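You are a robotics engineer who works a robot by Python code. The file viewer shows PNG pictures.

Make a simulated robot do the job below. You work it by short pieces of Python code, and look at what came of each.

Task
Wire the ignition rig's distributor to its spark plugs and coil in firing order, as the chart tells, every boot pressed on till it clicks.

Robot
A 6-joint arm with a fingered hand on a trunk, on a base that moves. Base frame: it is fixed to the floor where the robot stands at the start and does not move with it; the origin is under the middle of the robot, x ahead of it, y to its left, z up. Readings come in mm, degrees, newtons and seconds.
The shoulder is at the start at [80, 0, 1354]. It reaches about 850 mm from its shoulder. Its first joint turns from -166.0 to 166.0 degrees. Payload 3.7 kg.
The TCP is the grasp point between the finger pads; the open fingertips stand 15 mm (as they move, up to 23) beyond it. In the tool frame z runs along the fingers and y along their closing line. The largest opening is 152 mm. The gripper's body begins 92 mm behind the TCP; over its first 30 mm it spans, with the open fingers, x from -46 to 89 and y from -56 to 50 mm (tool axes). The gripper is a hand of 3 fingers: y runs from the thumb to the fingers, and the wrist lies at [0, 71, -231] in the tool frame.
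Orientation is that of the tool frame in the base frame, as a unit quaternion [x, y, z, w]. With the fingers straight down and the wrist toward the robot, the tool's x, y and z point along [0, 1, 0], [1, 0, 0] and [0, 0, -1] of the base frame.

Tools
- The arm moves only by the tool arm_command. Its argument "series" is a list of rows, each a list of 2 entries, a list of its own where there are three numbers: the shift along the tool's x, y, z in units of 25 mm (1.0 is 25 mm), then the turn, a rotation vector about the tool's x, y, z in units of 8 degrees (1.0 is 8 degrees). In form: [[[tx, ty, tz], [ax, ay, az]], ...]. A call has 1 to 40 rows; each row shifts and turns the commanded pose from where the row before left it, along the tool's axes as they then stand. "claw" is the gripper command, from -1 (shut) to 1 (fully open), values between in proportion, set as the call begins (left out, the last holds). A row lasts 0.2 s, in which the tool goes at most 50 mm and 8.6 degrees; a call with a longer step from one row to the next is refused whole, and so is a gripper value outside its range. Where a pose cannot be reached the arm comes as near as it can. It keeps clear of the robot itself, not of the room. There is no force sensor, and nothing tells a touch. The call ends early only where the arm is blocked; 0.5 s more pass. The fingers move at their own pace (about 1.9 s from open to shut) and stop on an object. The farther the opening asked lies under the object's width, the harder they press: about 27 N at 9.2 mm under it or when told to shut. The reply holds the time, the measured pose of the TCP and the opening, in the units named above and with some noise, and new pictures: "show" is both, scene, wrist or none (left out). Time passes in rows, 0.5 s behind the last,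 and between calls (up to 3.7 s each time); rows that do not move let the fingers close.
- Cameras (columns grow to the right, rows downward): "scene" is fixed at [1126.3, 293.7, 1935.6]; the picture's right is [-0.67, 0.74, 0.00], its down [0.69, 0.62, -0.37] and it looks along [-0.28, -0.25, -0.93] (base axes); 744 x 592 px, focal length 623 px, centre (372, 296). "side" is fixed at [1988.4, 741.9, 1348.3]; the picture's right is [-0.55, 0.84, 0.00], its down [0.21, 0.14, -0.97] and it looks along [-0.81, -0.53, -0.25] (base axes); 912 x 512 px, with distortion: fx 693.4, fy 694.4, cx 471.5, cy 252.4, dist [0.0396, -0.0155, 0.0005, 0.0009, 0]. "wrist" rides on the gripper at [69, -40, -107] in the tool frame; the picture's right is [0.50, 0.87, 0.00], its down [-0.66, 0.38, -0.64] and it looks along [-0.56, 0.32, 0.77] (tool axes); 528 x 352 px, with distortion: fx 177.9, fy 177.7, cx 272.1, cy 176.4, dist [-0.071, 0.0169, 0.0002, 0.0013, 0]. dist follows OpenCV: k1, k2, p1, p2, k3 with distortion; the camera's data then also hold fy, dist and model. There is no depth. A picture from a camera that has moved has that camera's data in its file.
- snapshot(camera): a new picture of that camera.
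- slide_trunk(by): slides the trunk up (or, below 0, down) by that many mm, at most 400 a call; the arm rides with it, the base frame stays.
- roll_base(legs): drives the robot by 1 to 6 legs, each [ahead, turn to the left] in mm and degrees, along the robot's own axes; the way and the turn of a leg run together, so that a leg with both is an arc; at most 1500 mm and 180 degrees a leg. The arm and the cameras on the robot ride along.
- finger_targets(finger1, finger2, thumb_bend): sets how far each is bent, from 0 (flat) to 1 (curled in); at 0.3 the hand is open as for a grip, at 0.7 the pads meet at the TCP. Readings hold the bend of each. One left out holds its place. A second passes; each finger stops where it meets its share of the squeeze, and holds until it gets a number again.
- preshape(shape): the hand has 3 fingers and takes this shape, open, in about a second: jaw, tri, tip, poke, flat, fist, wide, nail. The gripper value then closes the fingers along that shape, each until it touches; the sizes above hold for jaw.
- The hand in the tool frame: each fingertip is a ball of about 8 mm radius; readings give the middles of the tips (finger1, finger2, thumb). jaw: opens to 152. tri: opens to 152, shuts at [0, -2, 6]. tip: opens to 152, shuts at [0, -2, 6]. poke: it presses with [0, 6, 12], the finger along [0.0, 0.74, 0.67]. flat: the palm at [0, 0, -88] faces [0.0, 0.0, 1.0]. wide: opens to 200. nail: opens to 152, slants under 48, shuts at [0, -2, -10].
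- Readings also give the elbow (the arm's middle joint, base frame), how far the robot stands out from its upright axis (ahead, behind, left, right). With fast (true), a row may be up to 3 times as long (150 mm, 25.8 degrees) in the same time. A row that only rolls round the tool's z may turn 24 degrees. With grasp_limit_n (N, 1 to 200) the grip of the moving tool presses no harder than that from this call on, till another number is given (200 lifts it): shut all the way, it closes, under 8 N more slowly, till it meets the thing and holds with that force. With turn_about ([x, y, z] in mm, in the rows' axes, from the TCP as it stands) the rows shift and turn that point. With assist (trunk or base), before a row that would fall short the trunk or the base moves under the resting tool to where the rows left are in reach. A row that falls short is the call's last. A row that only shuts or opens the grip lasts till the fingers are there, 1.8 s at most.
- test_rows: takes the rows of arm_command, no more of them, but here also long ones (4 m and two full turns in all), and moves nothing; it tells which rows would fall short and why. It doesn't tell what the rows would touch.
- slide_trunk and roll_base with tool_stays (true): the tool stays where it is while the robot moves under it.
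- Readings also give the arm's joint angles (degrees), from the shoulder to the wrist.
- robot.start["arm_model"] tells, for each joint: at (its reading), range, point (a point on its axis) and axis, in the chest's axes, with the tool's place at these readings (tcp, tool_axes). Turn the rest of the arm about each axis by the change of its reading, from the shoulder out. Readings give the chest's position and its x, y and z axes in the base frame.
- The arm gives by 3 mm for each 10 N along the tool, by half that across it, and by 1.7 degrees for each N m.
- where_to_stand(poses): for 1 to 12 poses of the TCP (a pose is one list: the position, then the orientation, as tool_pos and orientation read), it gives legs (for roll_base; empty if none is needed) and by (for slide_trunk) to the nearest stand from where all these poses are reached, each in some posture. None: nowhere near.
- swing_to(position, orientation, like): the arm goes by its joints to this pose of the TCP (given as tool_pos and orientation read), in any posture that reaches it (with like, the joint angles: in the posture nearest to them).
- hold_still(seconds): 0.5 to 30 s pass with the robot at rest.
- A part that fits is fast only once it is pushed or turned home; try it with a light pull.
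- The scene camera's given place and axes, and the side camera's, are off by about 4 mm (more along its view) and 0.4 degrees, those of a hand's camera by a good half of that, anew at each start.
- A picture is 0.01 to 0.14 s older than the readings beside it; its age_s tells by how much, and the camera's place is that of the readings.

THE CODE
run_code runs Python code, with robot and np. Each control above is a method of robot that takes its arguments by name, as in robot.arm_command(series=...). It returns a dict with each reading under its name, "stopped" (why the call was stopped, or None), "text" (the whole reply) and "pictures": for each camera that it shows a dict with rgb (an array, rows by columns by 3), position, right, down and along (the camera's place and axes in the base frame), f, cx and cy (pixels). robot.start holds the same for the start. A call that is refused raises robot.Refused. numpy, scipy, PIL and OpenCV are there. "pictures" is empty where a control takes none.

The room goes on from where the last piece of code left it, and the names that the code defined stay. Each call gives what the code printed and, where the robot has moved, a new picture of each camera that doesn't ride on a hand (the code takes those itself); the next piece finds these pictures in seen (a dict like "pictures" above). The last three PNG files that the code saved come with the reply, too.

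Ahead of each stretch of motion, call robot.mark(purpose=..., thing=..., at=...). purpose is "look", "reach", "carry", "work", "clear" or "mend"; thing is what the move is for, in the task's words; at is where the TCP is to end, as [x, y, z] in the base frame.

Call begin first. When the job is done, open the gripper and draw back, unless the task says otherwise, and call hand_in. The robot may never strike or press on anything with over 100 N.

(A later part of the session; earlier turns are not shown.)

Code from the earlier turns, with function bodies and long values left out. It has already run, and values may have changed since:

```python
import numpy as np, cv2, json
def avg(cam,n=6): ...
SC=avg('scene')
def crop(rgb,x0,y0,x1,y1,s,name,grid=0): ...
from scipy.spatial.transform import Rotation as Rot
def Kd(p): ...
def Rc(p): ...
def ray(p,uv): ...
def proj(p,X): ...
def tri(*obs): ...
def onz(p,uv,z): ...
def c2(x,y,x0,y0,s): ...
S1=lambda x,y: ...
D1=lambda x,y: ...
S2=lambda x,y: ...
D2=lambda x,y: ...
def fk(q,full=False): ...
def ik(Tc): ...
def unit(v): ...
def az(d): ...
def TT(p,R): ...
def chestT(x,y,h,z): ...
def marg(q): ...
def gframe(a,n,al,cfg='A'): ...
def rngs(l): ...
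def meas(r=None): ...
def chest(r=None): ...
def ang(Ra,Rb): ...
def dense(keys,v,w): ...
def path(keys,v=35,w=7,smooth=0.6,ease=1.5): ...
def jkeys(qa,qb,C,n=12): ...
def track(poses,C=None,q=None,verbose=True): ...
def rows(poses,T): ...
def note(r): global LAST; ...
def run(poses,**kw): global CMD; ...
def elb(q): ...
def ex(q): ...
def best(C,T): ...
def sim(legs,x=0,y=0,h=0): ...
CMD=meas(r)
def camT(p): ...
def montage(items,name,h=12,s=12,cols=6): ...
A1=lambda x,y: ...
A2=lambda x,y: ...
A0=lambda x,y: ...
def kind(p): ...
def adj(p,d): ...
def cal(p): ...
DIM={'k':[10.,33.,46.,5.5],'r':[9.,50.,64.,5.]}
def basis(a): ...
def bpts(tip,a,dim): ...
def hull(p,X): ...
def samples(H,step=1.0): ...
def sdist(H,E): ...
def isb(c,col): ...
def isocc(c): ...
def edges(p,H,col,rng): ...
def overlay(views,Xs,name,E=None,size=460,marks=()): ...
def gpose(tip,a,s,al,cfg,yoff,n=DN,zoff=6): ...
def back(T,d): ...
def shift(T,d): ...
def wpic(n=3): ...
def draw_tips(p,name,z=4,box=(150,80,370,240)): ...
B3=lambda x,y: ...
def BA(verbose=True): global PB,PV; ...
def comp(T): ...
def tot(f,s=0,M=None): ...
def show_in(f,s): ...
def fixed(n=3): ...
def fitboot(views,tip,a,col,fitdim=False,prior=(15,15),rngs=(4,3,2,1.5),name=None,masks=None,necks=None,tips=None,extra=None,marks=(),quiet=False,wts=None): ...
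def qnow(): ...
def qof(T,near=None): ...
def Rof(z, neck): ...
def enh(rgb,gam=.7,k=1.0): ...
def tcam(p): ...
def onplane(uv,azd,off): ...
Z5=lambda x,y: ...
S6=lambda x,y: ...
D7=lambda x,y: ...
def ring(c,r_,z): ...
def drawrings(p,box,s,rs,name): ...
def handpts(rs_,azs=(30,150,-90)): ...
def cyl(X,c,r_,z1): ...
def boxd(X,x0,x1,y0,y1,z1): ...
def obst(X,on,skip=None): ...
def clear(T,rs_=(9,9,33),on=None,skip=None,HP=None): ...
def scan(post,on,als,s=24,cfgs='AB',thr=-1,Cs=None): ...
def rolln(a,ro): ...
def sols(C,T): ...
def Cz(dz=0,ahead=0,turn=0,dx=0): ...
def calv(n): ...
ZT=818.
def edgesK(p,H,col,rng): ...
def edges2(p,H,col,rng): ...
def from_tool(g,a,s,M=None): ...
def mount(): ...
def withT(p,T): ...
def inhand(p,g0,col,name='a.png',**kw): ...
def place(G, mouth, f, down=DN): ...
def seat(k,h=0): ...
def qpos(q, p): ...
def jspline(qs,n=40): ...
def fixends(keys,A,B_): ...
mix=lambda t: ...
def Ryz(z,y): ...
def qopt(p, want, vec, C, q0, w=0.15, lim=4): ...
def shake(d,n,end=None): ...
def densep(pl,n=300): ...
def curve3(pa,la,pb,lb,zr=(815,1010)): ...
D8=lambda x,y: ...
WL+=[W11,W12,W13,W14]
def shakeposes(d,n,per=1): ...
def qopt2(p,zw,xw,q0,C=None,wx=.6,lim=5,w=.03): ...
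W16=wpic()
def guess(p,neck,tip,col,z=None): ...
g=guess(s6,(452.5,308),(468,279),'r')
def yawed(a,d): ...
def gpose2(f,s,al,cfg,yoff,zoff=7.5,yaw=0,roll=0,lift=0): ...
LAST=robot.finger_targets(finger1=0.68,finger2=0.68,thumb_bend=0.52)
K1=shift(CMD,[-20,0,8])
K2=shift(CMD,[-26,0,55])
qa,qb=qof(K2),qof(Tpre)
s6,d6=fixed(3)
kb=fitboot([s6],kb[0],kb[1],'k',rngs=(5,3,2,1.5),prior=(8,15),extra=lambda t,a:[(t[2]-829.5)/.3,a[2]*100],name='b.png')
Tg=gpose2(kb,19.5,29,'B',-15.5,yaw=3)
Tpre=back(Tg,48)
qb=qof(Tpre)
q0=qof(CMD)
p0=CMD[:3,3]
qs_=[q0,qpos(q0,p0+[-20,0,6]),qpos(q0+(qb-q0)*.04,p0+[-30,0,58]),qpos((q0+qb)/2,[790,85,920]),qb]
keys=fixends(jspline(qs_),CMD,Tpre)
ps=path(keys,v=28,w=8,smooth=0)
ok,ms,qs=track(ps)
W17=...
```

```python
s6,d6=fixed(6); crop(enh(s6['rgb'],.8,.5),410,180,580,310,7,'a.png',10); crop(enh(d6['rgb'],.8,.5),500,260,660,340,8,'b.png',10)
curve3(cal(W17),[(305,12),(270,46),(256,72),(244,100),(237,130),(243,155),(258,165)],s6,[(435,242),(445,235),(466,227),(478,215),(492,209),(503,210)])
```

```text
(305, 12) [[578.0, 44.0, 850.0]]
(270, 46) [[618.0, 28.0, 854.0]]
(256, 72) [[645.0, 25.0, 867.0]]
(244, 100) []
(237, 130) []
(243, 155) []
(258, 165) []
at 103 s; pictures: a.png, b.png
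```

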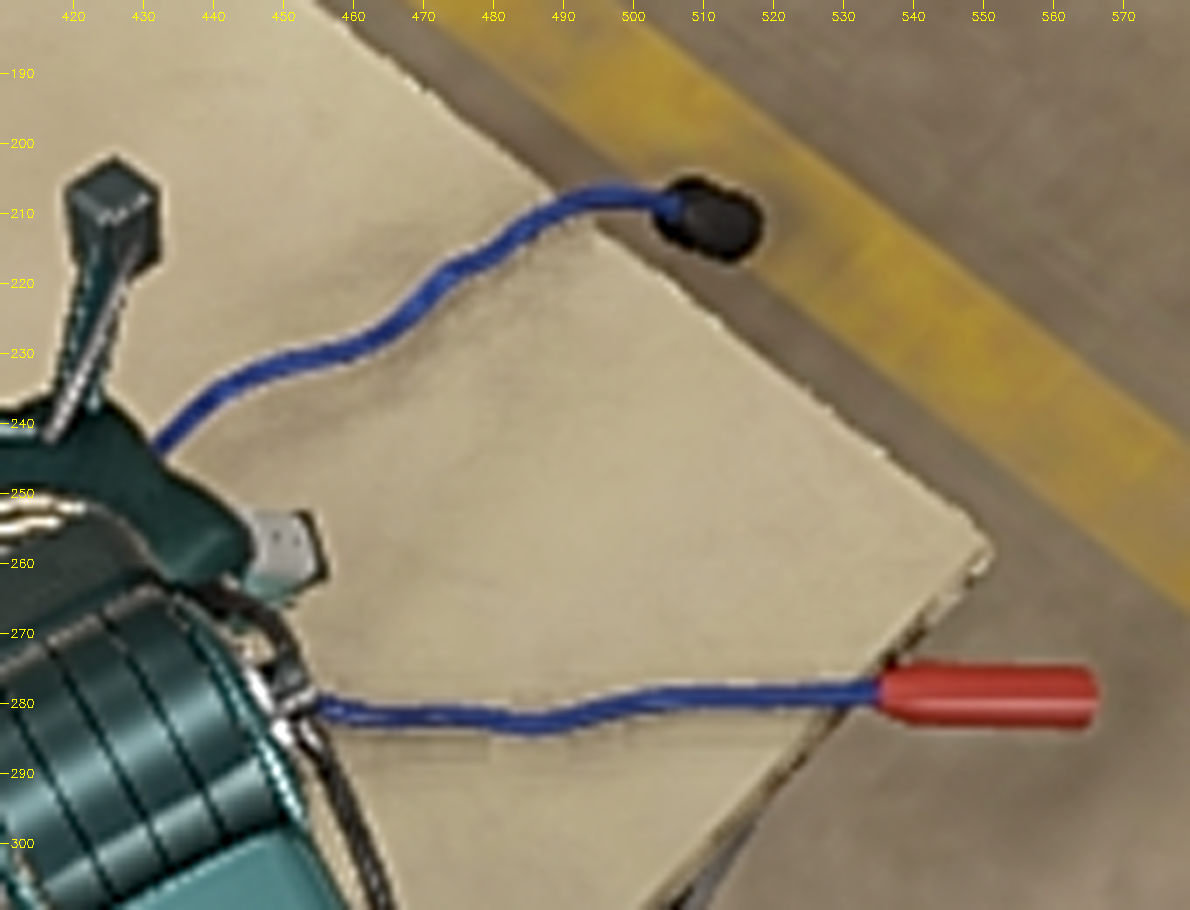

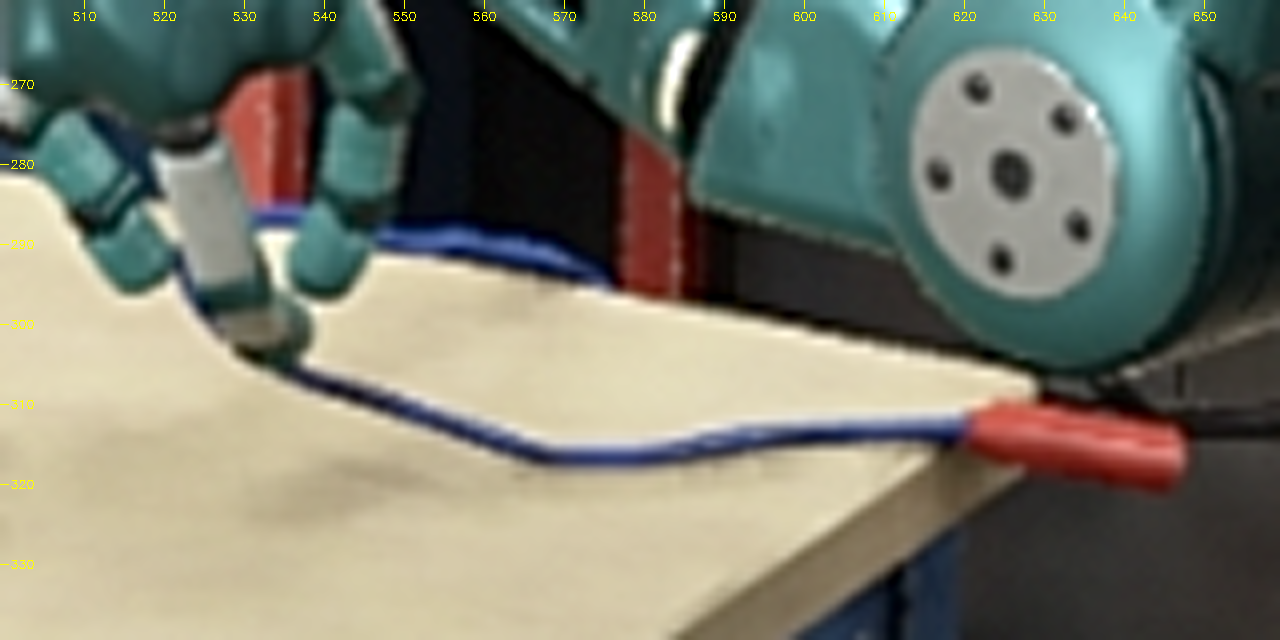

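```python
robot.mark(purpose='mend',thing='first lead, back from the table edge',at=[860,60,845])
T=CMD@TT([0,-9,20],np.eye(3)); print(clear(T,(12,12,43)))
run(path([CMD,CMD@TT([0,-8,4],np.eye(3)),T],v=14)); Wa=wpic(1)
run([CMD.copy()],claw=-1); Wb=wpic(1); print(LAST['fingertips'])
crop(np.hstack([Wa['rgb'][30:230,170:380],Wb['rgb'][30:230,170:380]]),0,0,420,200,3,'a.png')
```

```text
(24.3, 'table', 'f2')
t 104.6 pos [690.7, 50.9, 862.0] dev [0.2 0.5 1.4] ang [-0.1 -0.2  0. ] q [19.0, 5.0, 0.0, 102.7, -13.6, -61.7, 157.0] stopped None
t 105.3 pos [690.7, 51.0, 862.2] dev [0.2 0.6 1.6] ang [-0.1 -0.1  0. ] q [19.0, 4.9, 0.0, 102.8, -13.6, -61.6, 157.0] stopped None
[[7.8, 3.8, 7.3], [-7.2, 3.9, 7.0], [0.3, -36.8, 6.4]]
at 106 s; pictures: scene, side, a.png
```

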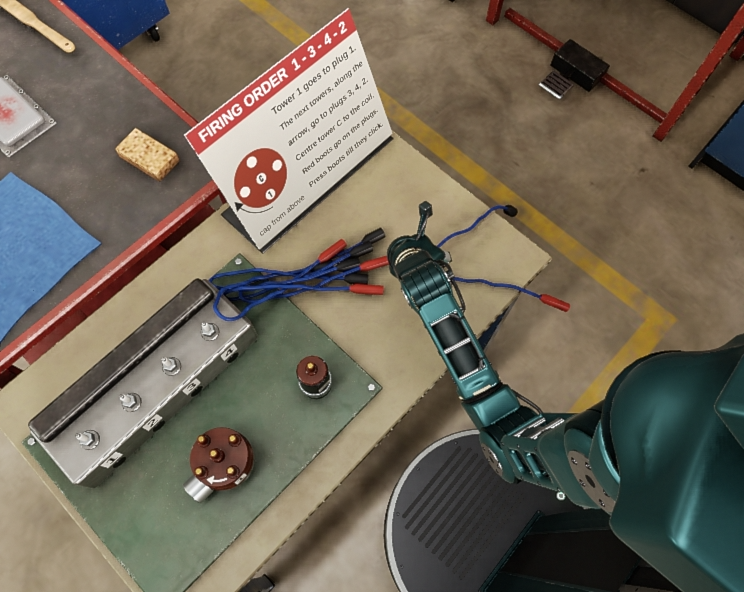

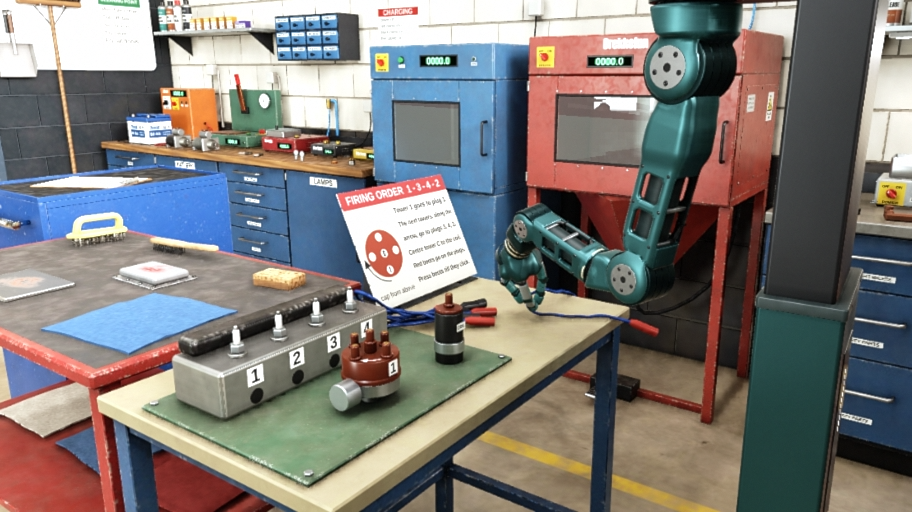

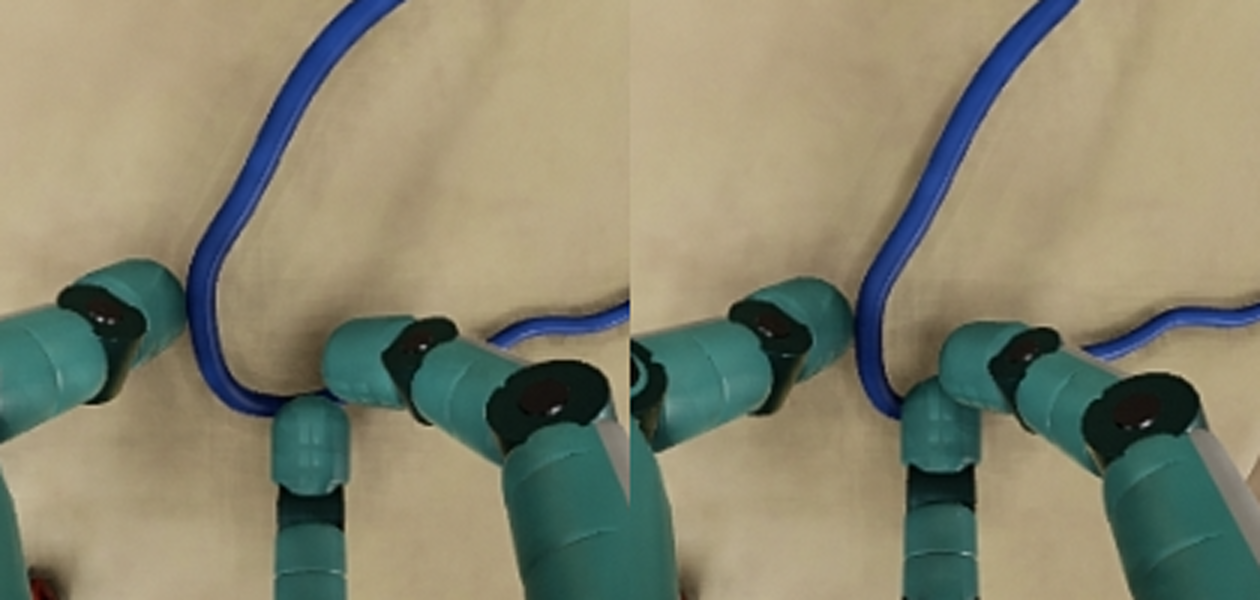

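```python
Wc=wpic(2); crop(Wc['rgb'],0,0,528,352,2,'c.png'); s6,d6=fixed(2); crop(enh(d6['rgb'],.8,.5),490,260,670,350,7,'b.png',10); print(LAST['text'])
```

```text
time_s: 105.3
tool_pos: [690.7, 51.0, 862.2]
orientation: [0.037, 0.968, 0.009, -0.249]
gripper_width: 25.1
shape: jaw
bend: [0.69, 0.7, 0.56]
fingertips: [[7.8, 3.8, 7.3], [-7.2, 3.9, 7.0], [0.3, -36.8, 6.4]]
joint angles: [19.0, 4.9, 0.0, 102.8, -13.6, -61.6, 157.0]
elbow: [888.4, 363.4, 1017.2]
joints allow a turn about the tool's z of: [10.0, -90.0]
trunk travel left (down, up): [-715.0, 125.0]
robot x, y, heading: [905.2, 498.0, -89.0]
stands out: [525.0, 268.0, 304.0, 304.0]
chest position: [905.8, 501.7, 1354.5]
chest axes: [[0.0161, -0.9999, 0.0], [0.9999, 0.0161, 0.0], [0.0, 0.0, 1.0]]
at 107 s; pictures: c.png, b.png
```

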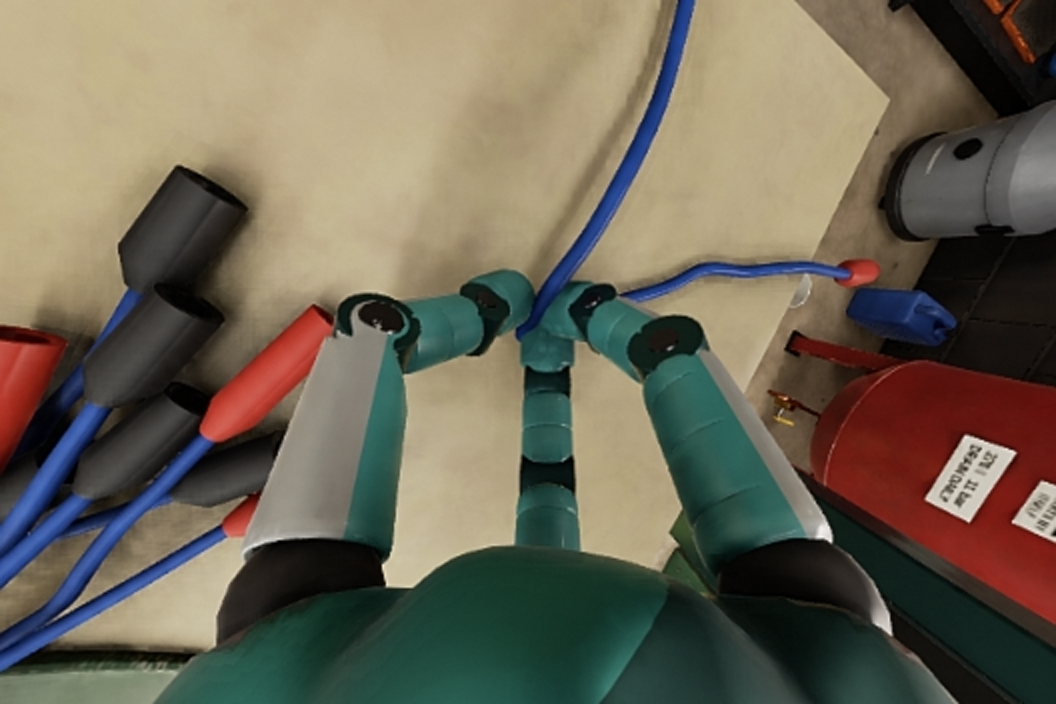

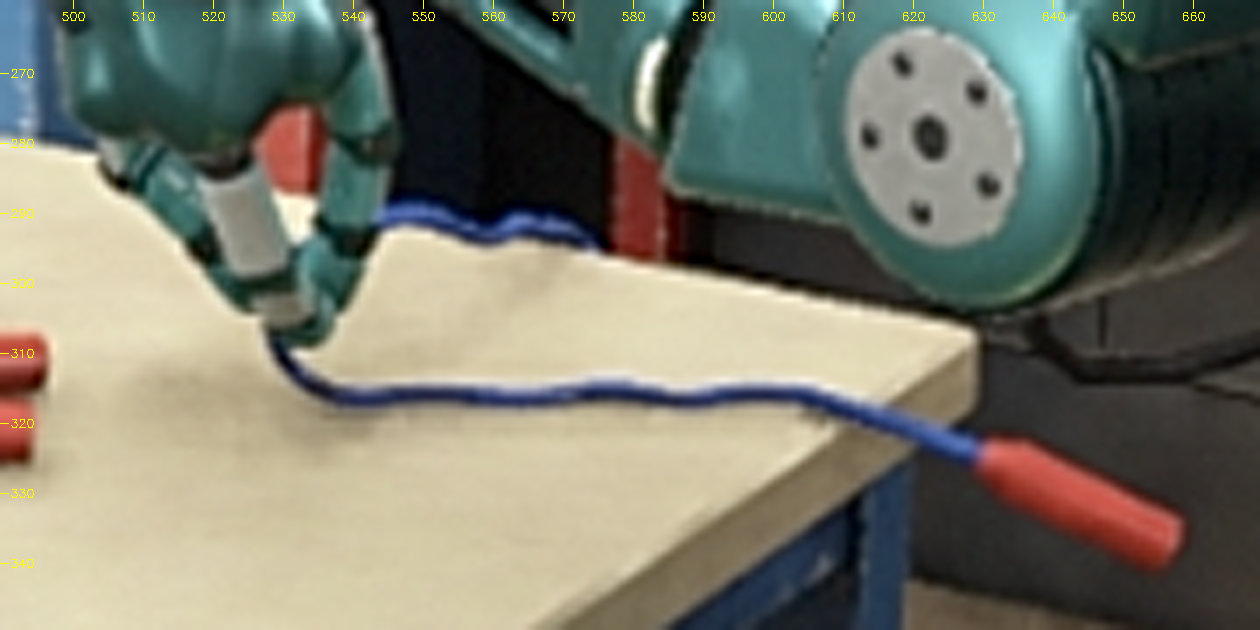

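```python
q0=qof(CMD); p0=CMD[:3,3]
qe,Te=qopt2(np.array([848,28,850]),[-.2,-.1,-1],az(190),q0); print(qe,Te[:3,2]*100,Te[:3,0]*100,clear(Te,(8,8,65)))
qs_=[q0,qpos(q0*.75+qe*.25,[730,35,890]),qpos(q0*.25+qe*.75,[810,25,885]),qe]
keys=fixends(jspline(qs_),CMD,Te); ps=path(keys,v=25,w=7,smooth=0); ok,ms,qs=track(ps); print(min(clear(T,(8,8,12))[0] for T in ps))
robot.mark(purpose='mend',thing='first lead, back from the table edge',at=Te[:3,3].tolist())
if ok and ms<14:
    run(ps); print(LAST['fingertips']); Wc=wpic(2); crop(Wc['rgb'],0,0,528,352,2,'c.png')
```

```text
[  8.2   2.3   0.  108.    5.7 -66.2 159.6] [-14.2  -8.9 -98.6] [-97.5 -16.1  15.4] (16.8, 'table', 'f2')
rows 10 maxstep 3.9 minmarg 12.4 end [  8.1   2.3   0.  108.    5.7 -66.2 159.6]
16.8
t 109.3 pos [782.8, 33.0, 882.5] dev [-65.2   5.   32.5] ang [-4.6  9.4 -5.9] q [13.8, 0.7, 0.0, 113.7, -0.5, -64.4, 156.3] stopped stopped in row 8: the arm was blocked; the commanded pose is now the measured one
time_s: 109.3
tool_pos: [782.8, 33.0, 882.5]
orientation: [-0.033, 0.984, -0.067, -0.161]
gripper_width: 0.0
shape: jaw
bend: [0.71, 0.71, 0.67]
fingertips: [[2.3, 2.0, 7.2], [-3.5, 2.2, 8.5], [0.2, -11.8, 4.3]]
joint angles: [13.8, 0.7, 0.0, 113.7, -0.5, -64.4, 156.3]
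elbow: [899.4, 379.9, 1014.3]
joints allow a turn about the tool's z of: [10.0, -80.0]
trunk travel left (down, up): [-715.0, 125.0]
robot x, y, heading: [905.2, 498.0, -89.1]
stands out: [520.0, 268.0, 304.0, 304.0]
chest position: [913.4, 500.7, 1355.1]
chest axes: [[0.0148, -0.9999, -0.0002], [0.9999, 0.0148, -0.0056], [0.0056, -0.0001, 1.0]]
stopped in row 8: the arm was blocked; the commanded pose is now the measured one
[[2.3, 2.0, 7.2], [-3.5, 2.2, 8.5], [0.2, -11.8, 4.3]]
at 110 s; pictures: scene, side, c.png
```

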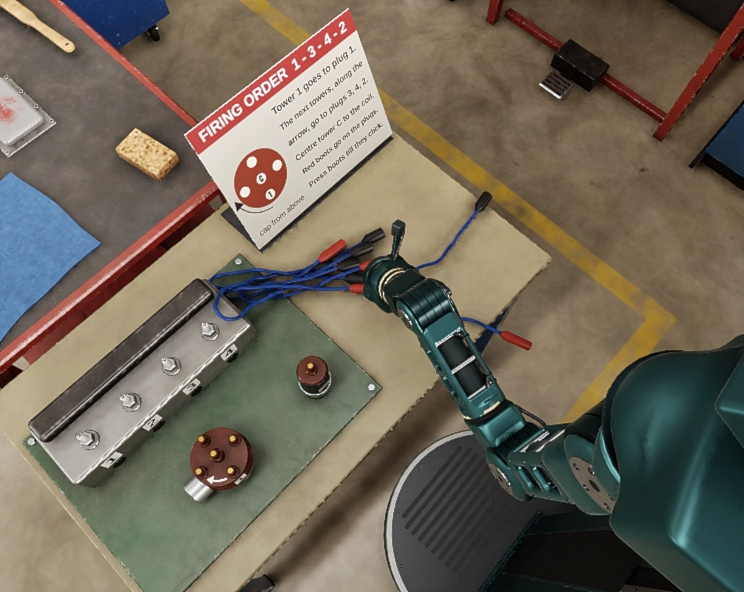

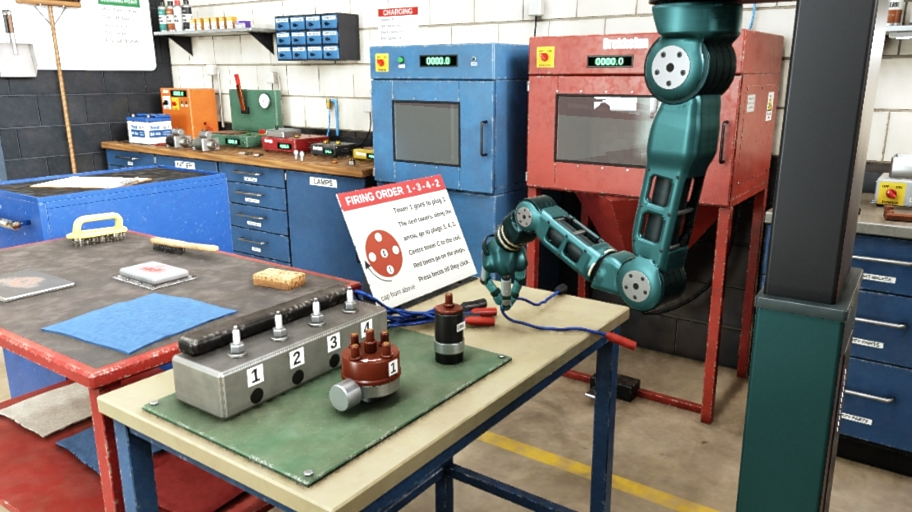

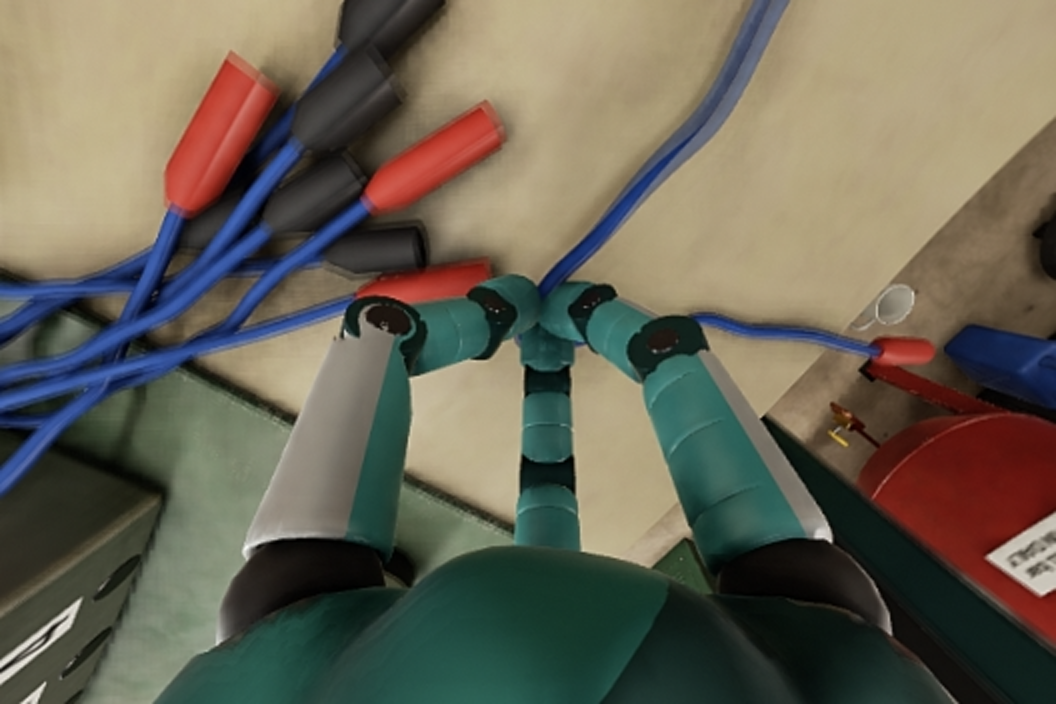

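```python
r=robot.hold_still(seconds=0.5); LAST=r; print(r['text']); CMD=meas(r)
s6,d6=fixed(3); crop(enh(s6['rgb'],.8,.5),330,170,580,400,5,'a.png',10); crop(enh(d6['rgb'],.8,.5),420,180,780,400,4,'b.png',20)
for T in ps: print(T[:3,3],clear(T,(8,8,12)))
print(np.round(qs,1))
print(robot.test_rows(series=rows(ps[5:],CMD))['text'])
```

```text
time_s: 111.4
tool_pos: [777.0, 32.1, 882.3]
orientation: [-0.031, 0.985, -0.067, -0.158]
gripper_width: 0.0
shape: jaw
bend: [0.71, 0.71, 0.67]
fingertips: [[2.3, 2.0, 7.2], [-3.5, 2.2, 8.5], [0.2, -11.8, 4.3]]
joint angles: [13.4, 0.8, 0.0, 113.7, -0.8, -64.4, 156.8]
elbow: [899.4, 379.9, 1014.3]
trunk travel left (down, up): [-715.0, 125.0]
robot x, y, heading: [905.2, 498.1, -89.3]
stands out: [521.0, 268.0, 304.0, 304.0]
chest position: [906.4, 500.3, 1354.0]
chest axes: [[0.0112, -0.9999, 0.0], [0.9999, 0.0112, -0.0001], [0.0001, 0.0, 1.0]]
[694.   48.  866.9] (32.2, 'table', 'f2')
[707.   41.6 881.1] (46.3, 'table', 'f2')
[726.4  35.8 889.5] (54.7, 'table', 'f2')
[748.2  31.8 890. ] (55.3, 'table', 'f2')
[770.1  28.9 888.7] (54.2, 'table', 'f2')
[792.   26.6 886.9] (52.6, 'table', 'f2')
[813.9  24.7 884.1] (50.0, 'table', 'f2')
[832.1  24.9 872. ] (38.3, 'table', 'f2')
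[844.4  27.  856.1] (22.8, 'table', 'f2')
[848.  28. 850.] (16.8, 'table', 'f2')
[[ 18.5   4.6   0.  104.  -13.4 -61.5 157.3]
 [ 17.4   3.6   0.  107.9 -11.8 -61.9 157.5]
 [ 16.    2.7   0.  111.   -9.4 -62.5 157.8]
 [ 14.5   2.    0.  112.5  -6.8 -63.2 158.1]
 [ 13.    1.5   0.  113.5  -4.2 -63.8 158.5]
 [ 11.5   1.1   0.  114.2  -1.5 -64.5 158.8]
 [ 10.1   0.9   0.  114.4   1.3 -65.2 159.1]
 [  9.    1.3   0.  112.4   3.6 -65.7 159.4]
 [  8.3   2.    0.  109.3   5.2 -66.1 159.6]
 [  8.1   2.3   0.  108.    5.7 -66.2 159.6]]
every row is in reach
fingertips at the last pose, as now bent (base frame): [[844.0, 30.0, 843.0], [851.0, 31.0, 841.0], [850.0, 17.0, 845.0]]
at 111 s; pictures: scene, side, a.png, b.png
```

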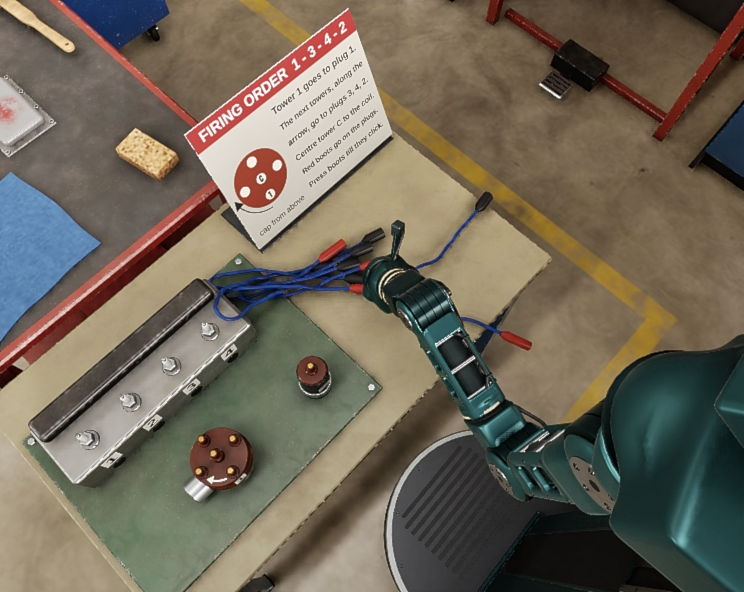

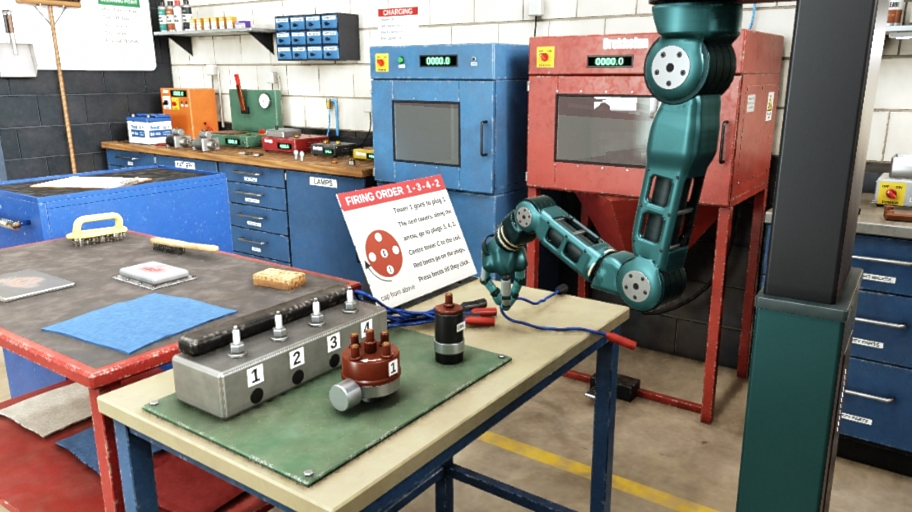

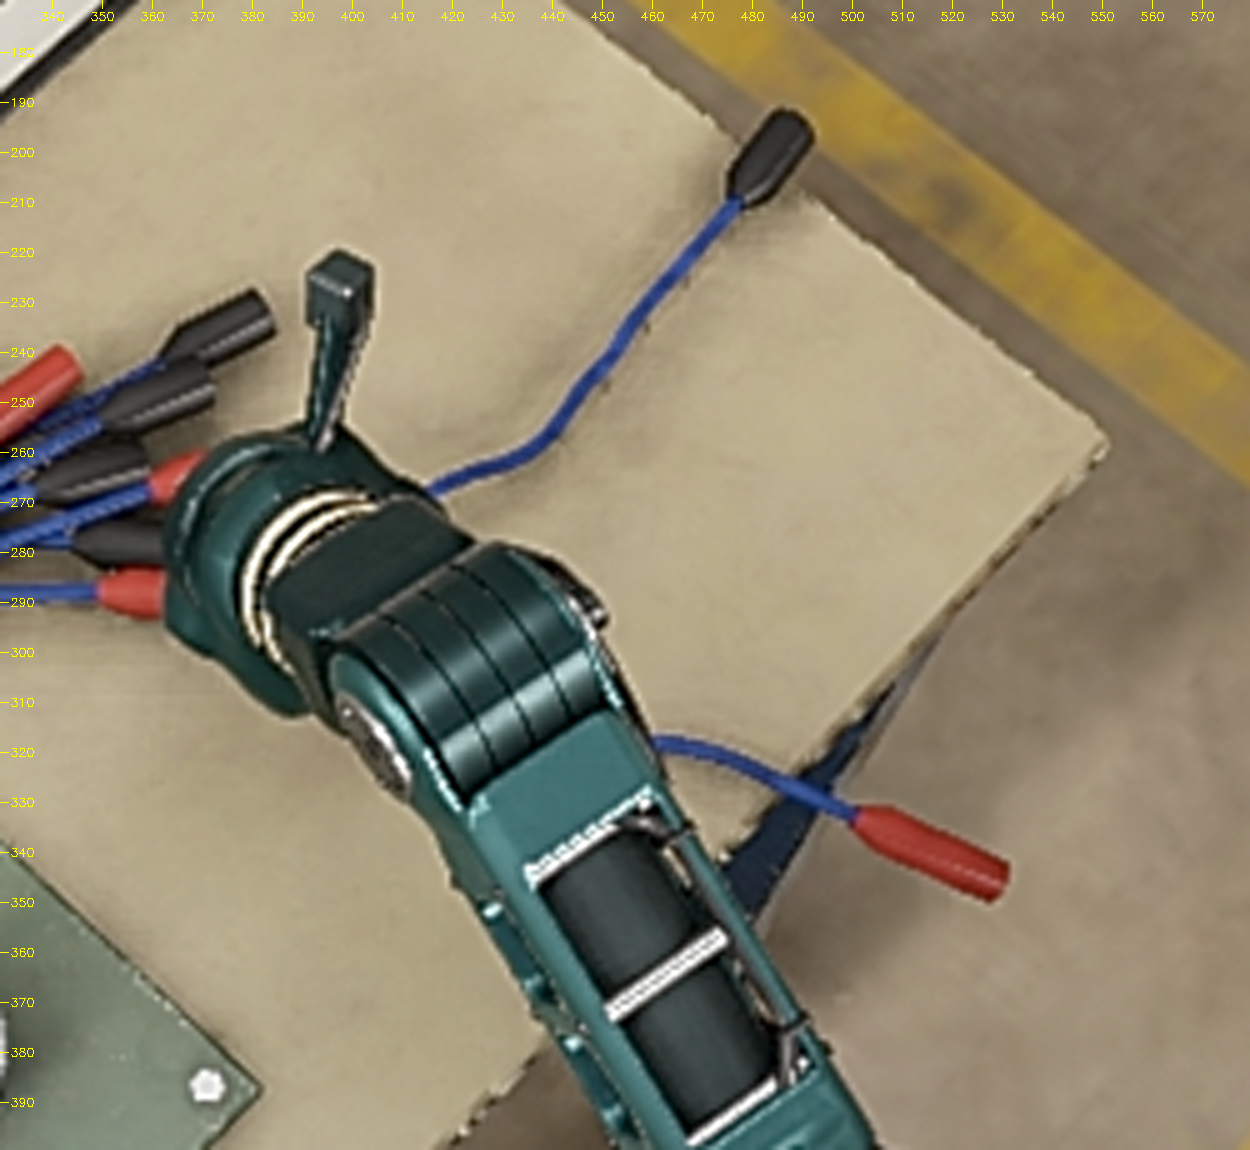

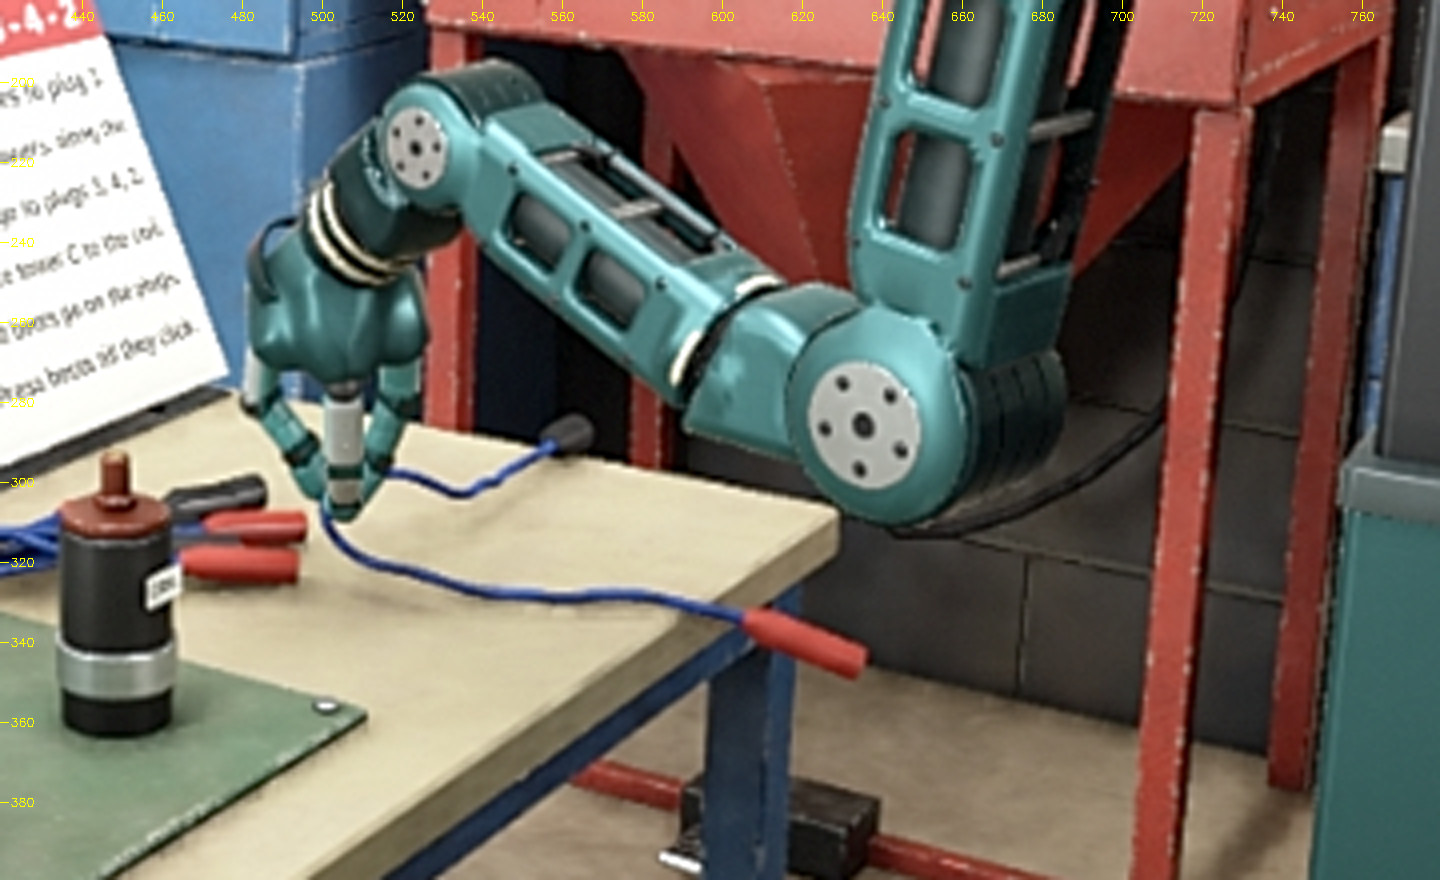

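```python
def shiftcheck(p,boxes={'rig':(40,330,260,520),'chart':(200,20,350,150)}):
    for nm,(x0,y0,x1,y1) in boxes.items():
        a=cv2.cvtColor(SC['rgb'][y0:y1,x0:x1],cv2.COLOR_RGB2GRAY).astype(np.float32); b=cv2.cvtColor(p['rgb'][y0:y1,x0:x1],cv2.COLOR_RGB2GRAY).astype(np.float32)
        print(nm,np.round(cv2.phaseCorrelate(a,b,cv2.createHanningWindow(a.shape[::-1],cv2.CV_32F))[0],2).tolist())
s6,d6=fixed(6); shiftcheck(s6)
nk=tri((s6,(477.3,209.8)),(d6,(557.5,291))); print(nk)
g=guess(s6,(477.3,209.8),(489,193.5),'k',nk[0][2]); kb=fitboot([s6,d6],*g,'k',name='a.png',necks={0:(477.3,209.8),1:(557.5,291)},wts=[1,.3])
print([onz(s6,uv,818) for uv in [(460,182.5),(500,214),(540,248)]])
```

```text
rig [0.48, -0.02]
chart [-0.0, 0.51]
(array([524.8,  31.7, 832.2]), [np.float64(0.41796693292936027), np.float64(0.4179669329294487)])
tip [480.1  25.1 824.4] az 188.0 el -9.4 a [-97.7 -13.7 -16.3] [(58, 0.09), (11, 0.42)]
[array([490.6, -38.5, 818. ]), array([493.3,  68.9, 818. ]), array([500.4, 175.1, 818. ])]
at 111 s; pictures: a.png
```

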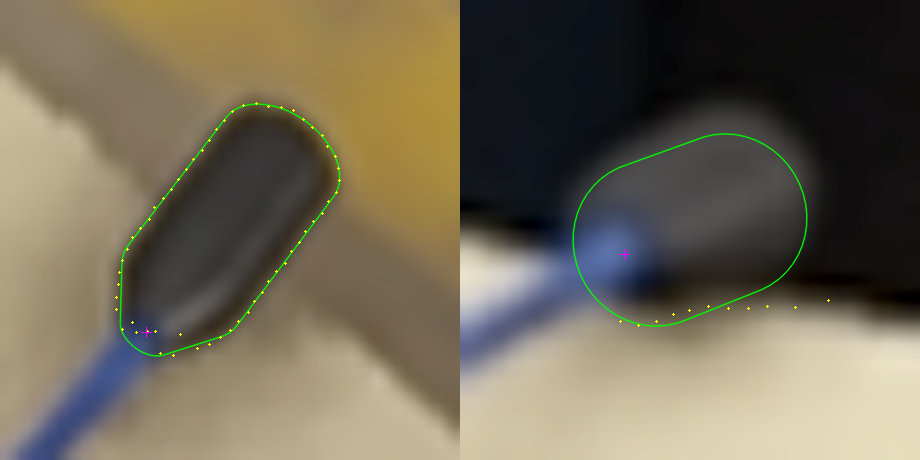

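```python
robot.mark(purpose='clear',thing='first lead',at=CMD[:3,3].tolist())
LAST=robot.finger_targets(finger1=0.68,finger2=0.68,thumb_bend=0.51); LAST=robot.hold_still(seconds=0.5); print(LAST['fingertips'])
Wc=wpic(1); crop(Wc['rgb'],0,0,528,352,2,'c.png'); s6,d6=fixed(4); crop(enh(d6['rgb'],.8,.5),470,260,670,360,6,'b.png',20)
```

```text
[[10.5, 6.6, 7.3], [-9.4, 6.2, 5.8], [0.0, -44.0, 5.7]]
at 113 s; pictures: scene, side, c.png, b.png
```

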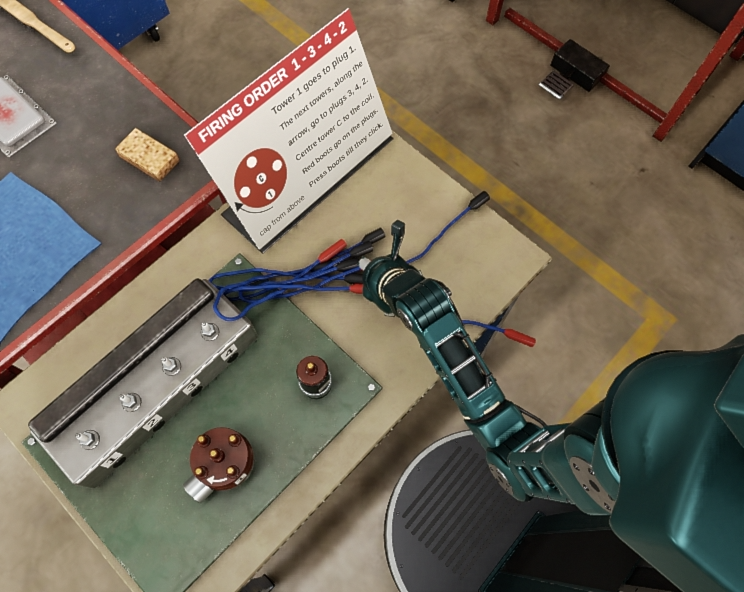

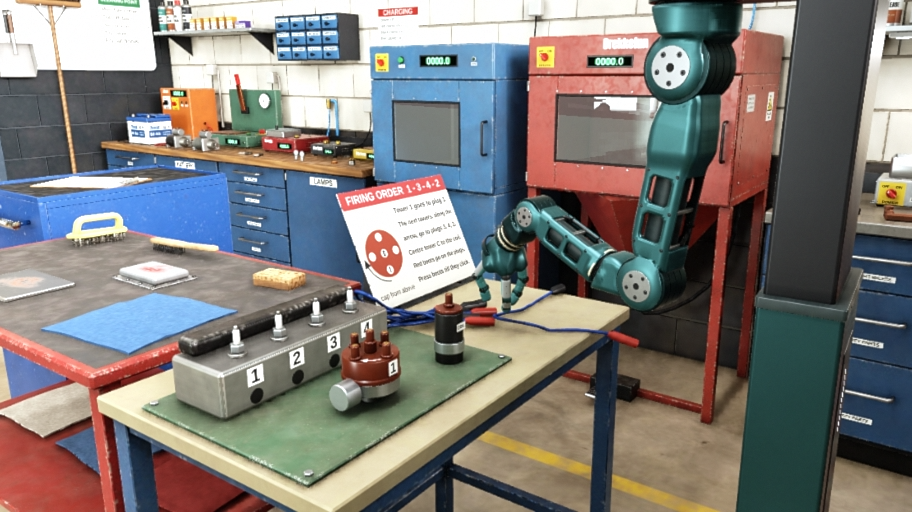

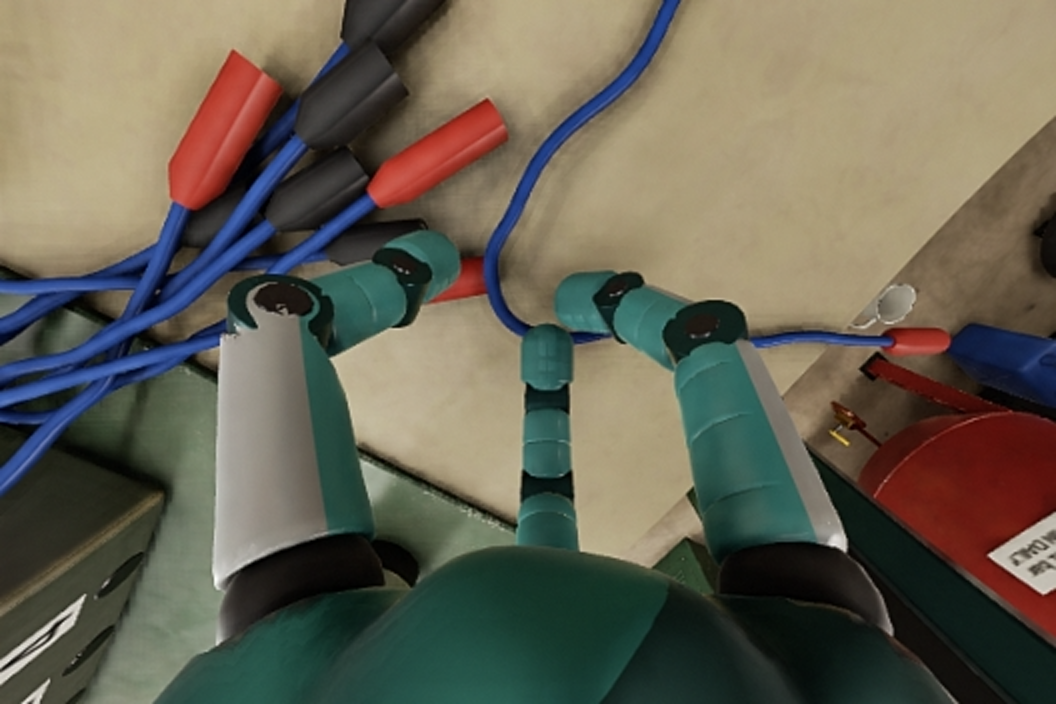

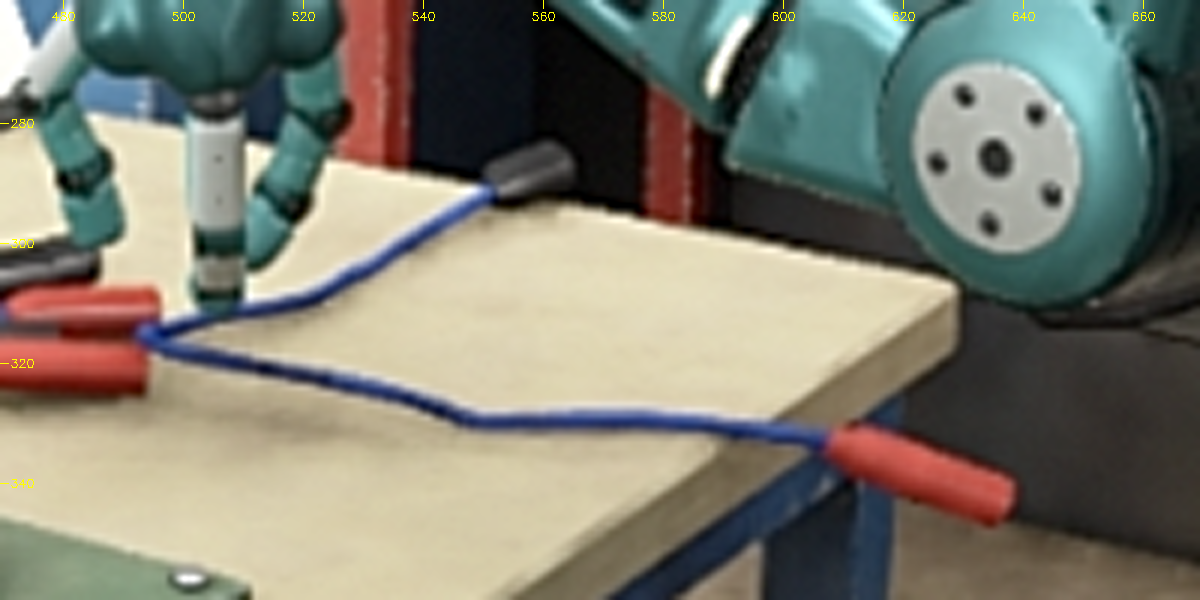

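```python
nk=tri((s6,(469.3,207.6)),(d6,(551.5,291.5))); print(nk)
g=guess(s6,(469.3,207.6),(487,195),'k',nk[0][2]); kb=fitboot([s6,d6],*g,'k',name='b.png',necks={0:(469.3,207.6),1:(551.5,291.5)},wts=[1,0],extra=lambda t,a:[(a[2]-.03)*25])
Tg=gpose2(kb,18.5,30,'B',-15.5); Tpre=back(Tg,48); qb=qof(Tpre); q0=qof(CMD); print(sols(chest(),Tg),qb,clear(Tg,(12,12,44)))
qs_=[q0,qpos(q0*.7+qb*.3,[710,25,912]),qb]
keys=fixends(jspline(qs_),CMD,Tpre); ps=path(keys,v=32,w=8,smooth=0); ok,ms,qs=track(ps); print(min(clear(T,(12,12,43))[0] for T in ps))
if ok and ms<15:
    robot.mark(purpose='reach',thing='black boot of the first lead',at=Tg[:3,3].tolist())
    run(ps); W17=wpic(); crop(W17['rgb'],0,0,528,352,2,'c.png')
    kb2=fitboot([cal(W17),s6],kb[0],kb[1],'k',name='a.png',rngs=(6,4,3,2,1.5),prior=(10,20),necks={1:(469.3,207.6)}); show_in(kb2,18.5)
```

```text
(array([529.9,  16.9, 829.8]), [np.float64(0.6463425182157408), np.float64(0.6463425182156937)])
tip [485.   22.7 830.3] az 171.7 el 0.8 a [-98.9  14.5   1.5] [(62, 0.07), (19, 0.73)]
[array([ 39.7,  22.9,   0. ,  70.6,  -0.7, -44.6, 138.1])] [ 36.8  20.8   0.   82.9  -3.3 -55.  141.4] (-0.0, 'table', 'f2')
rows 10 maxstep 7.5 minmarg 16.0 end [ 36.8  20.8   0.   82.9  -3.3 -55.  141.4]
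41.2
t 115.5 pos [532.5, 34.4, 877.4] dev [-1.2  3.1 -0.2] ang [-0.   0.1  0. ] q [37.0, 20.5, 0.0, 83.2, -3.2, -54.9, 141.2] stopped None
tip [482.5  21.4 827. ] az 170.9 el -3.8 a [-98.5  15.8  -6.7] [(135, 0.39), (61, 0.58)]
grip pt in tool [ -0.3 -20.3  57.2] axis [82.1  1.3 57. ] tilt 34.8 beyond tips 42.2
at 115 s; pictures: scene, side, b.png, c.png, a.png
```

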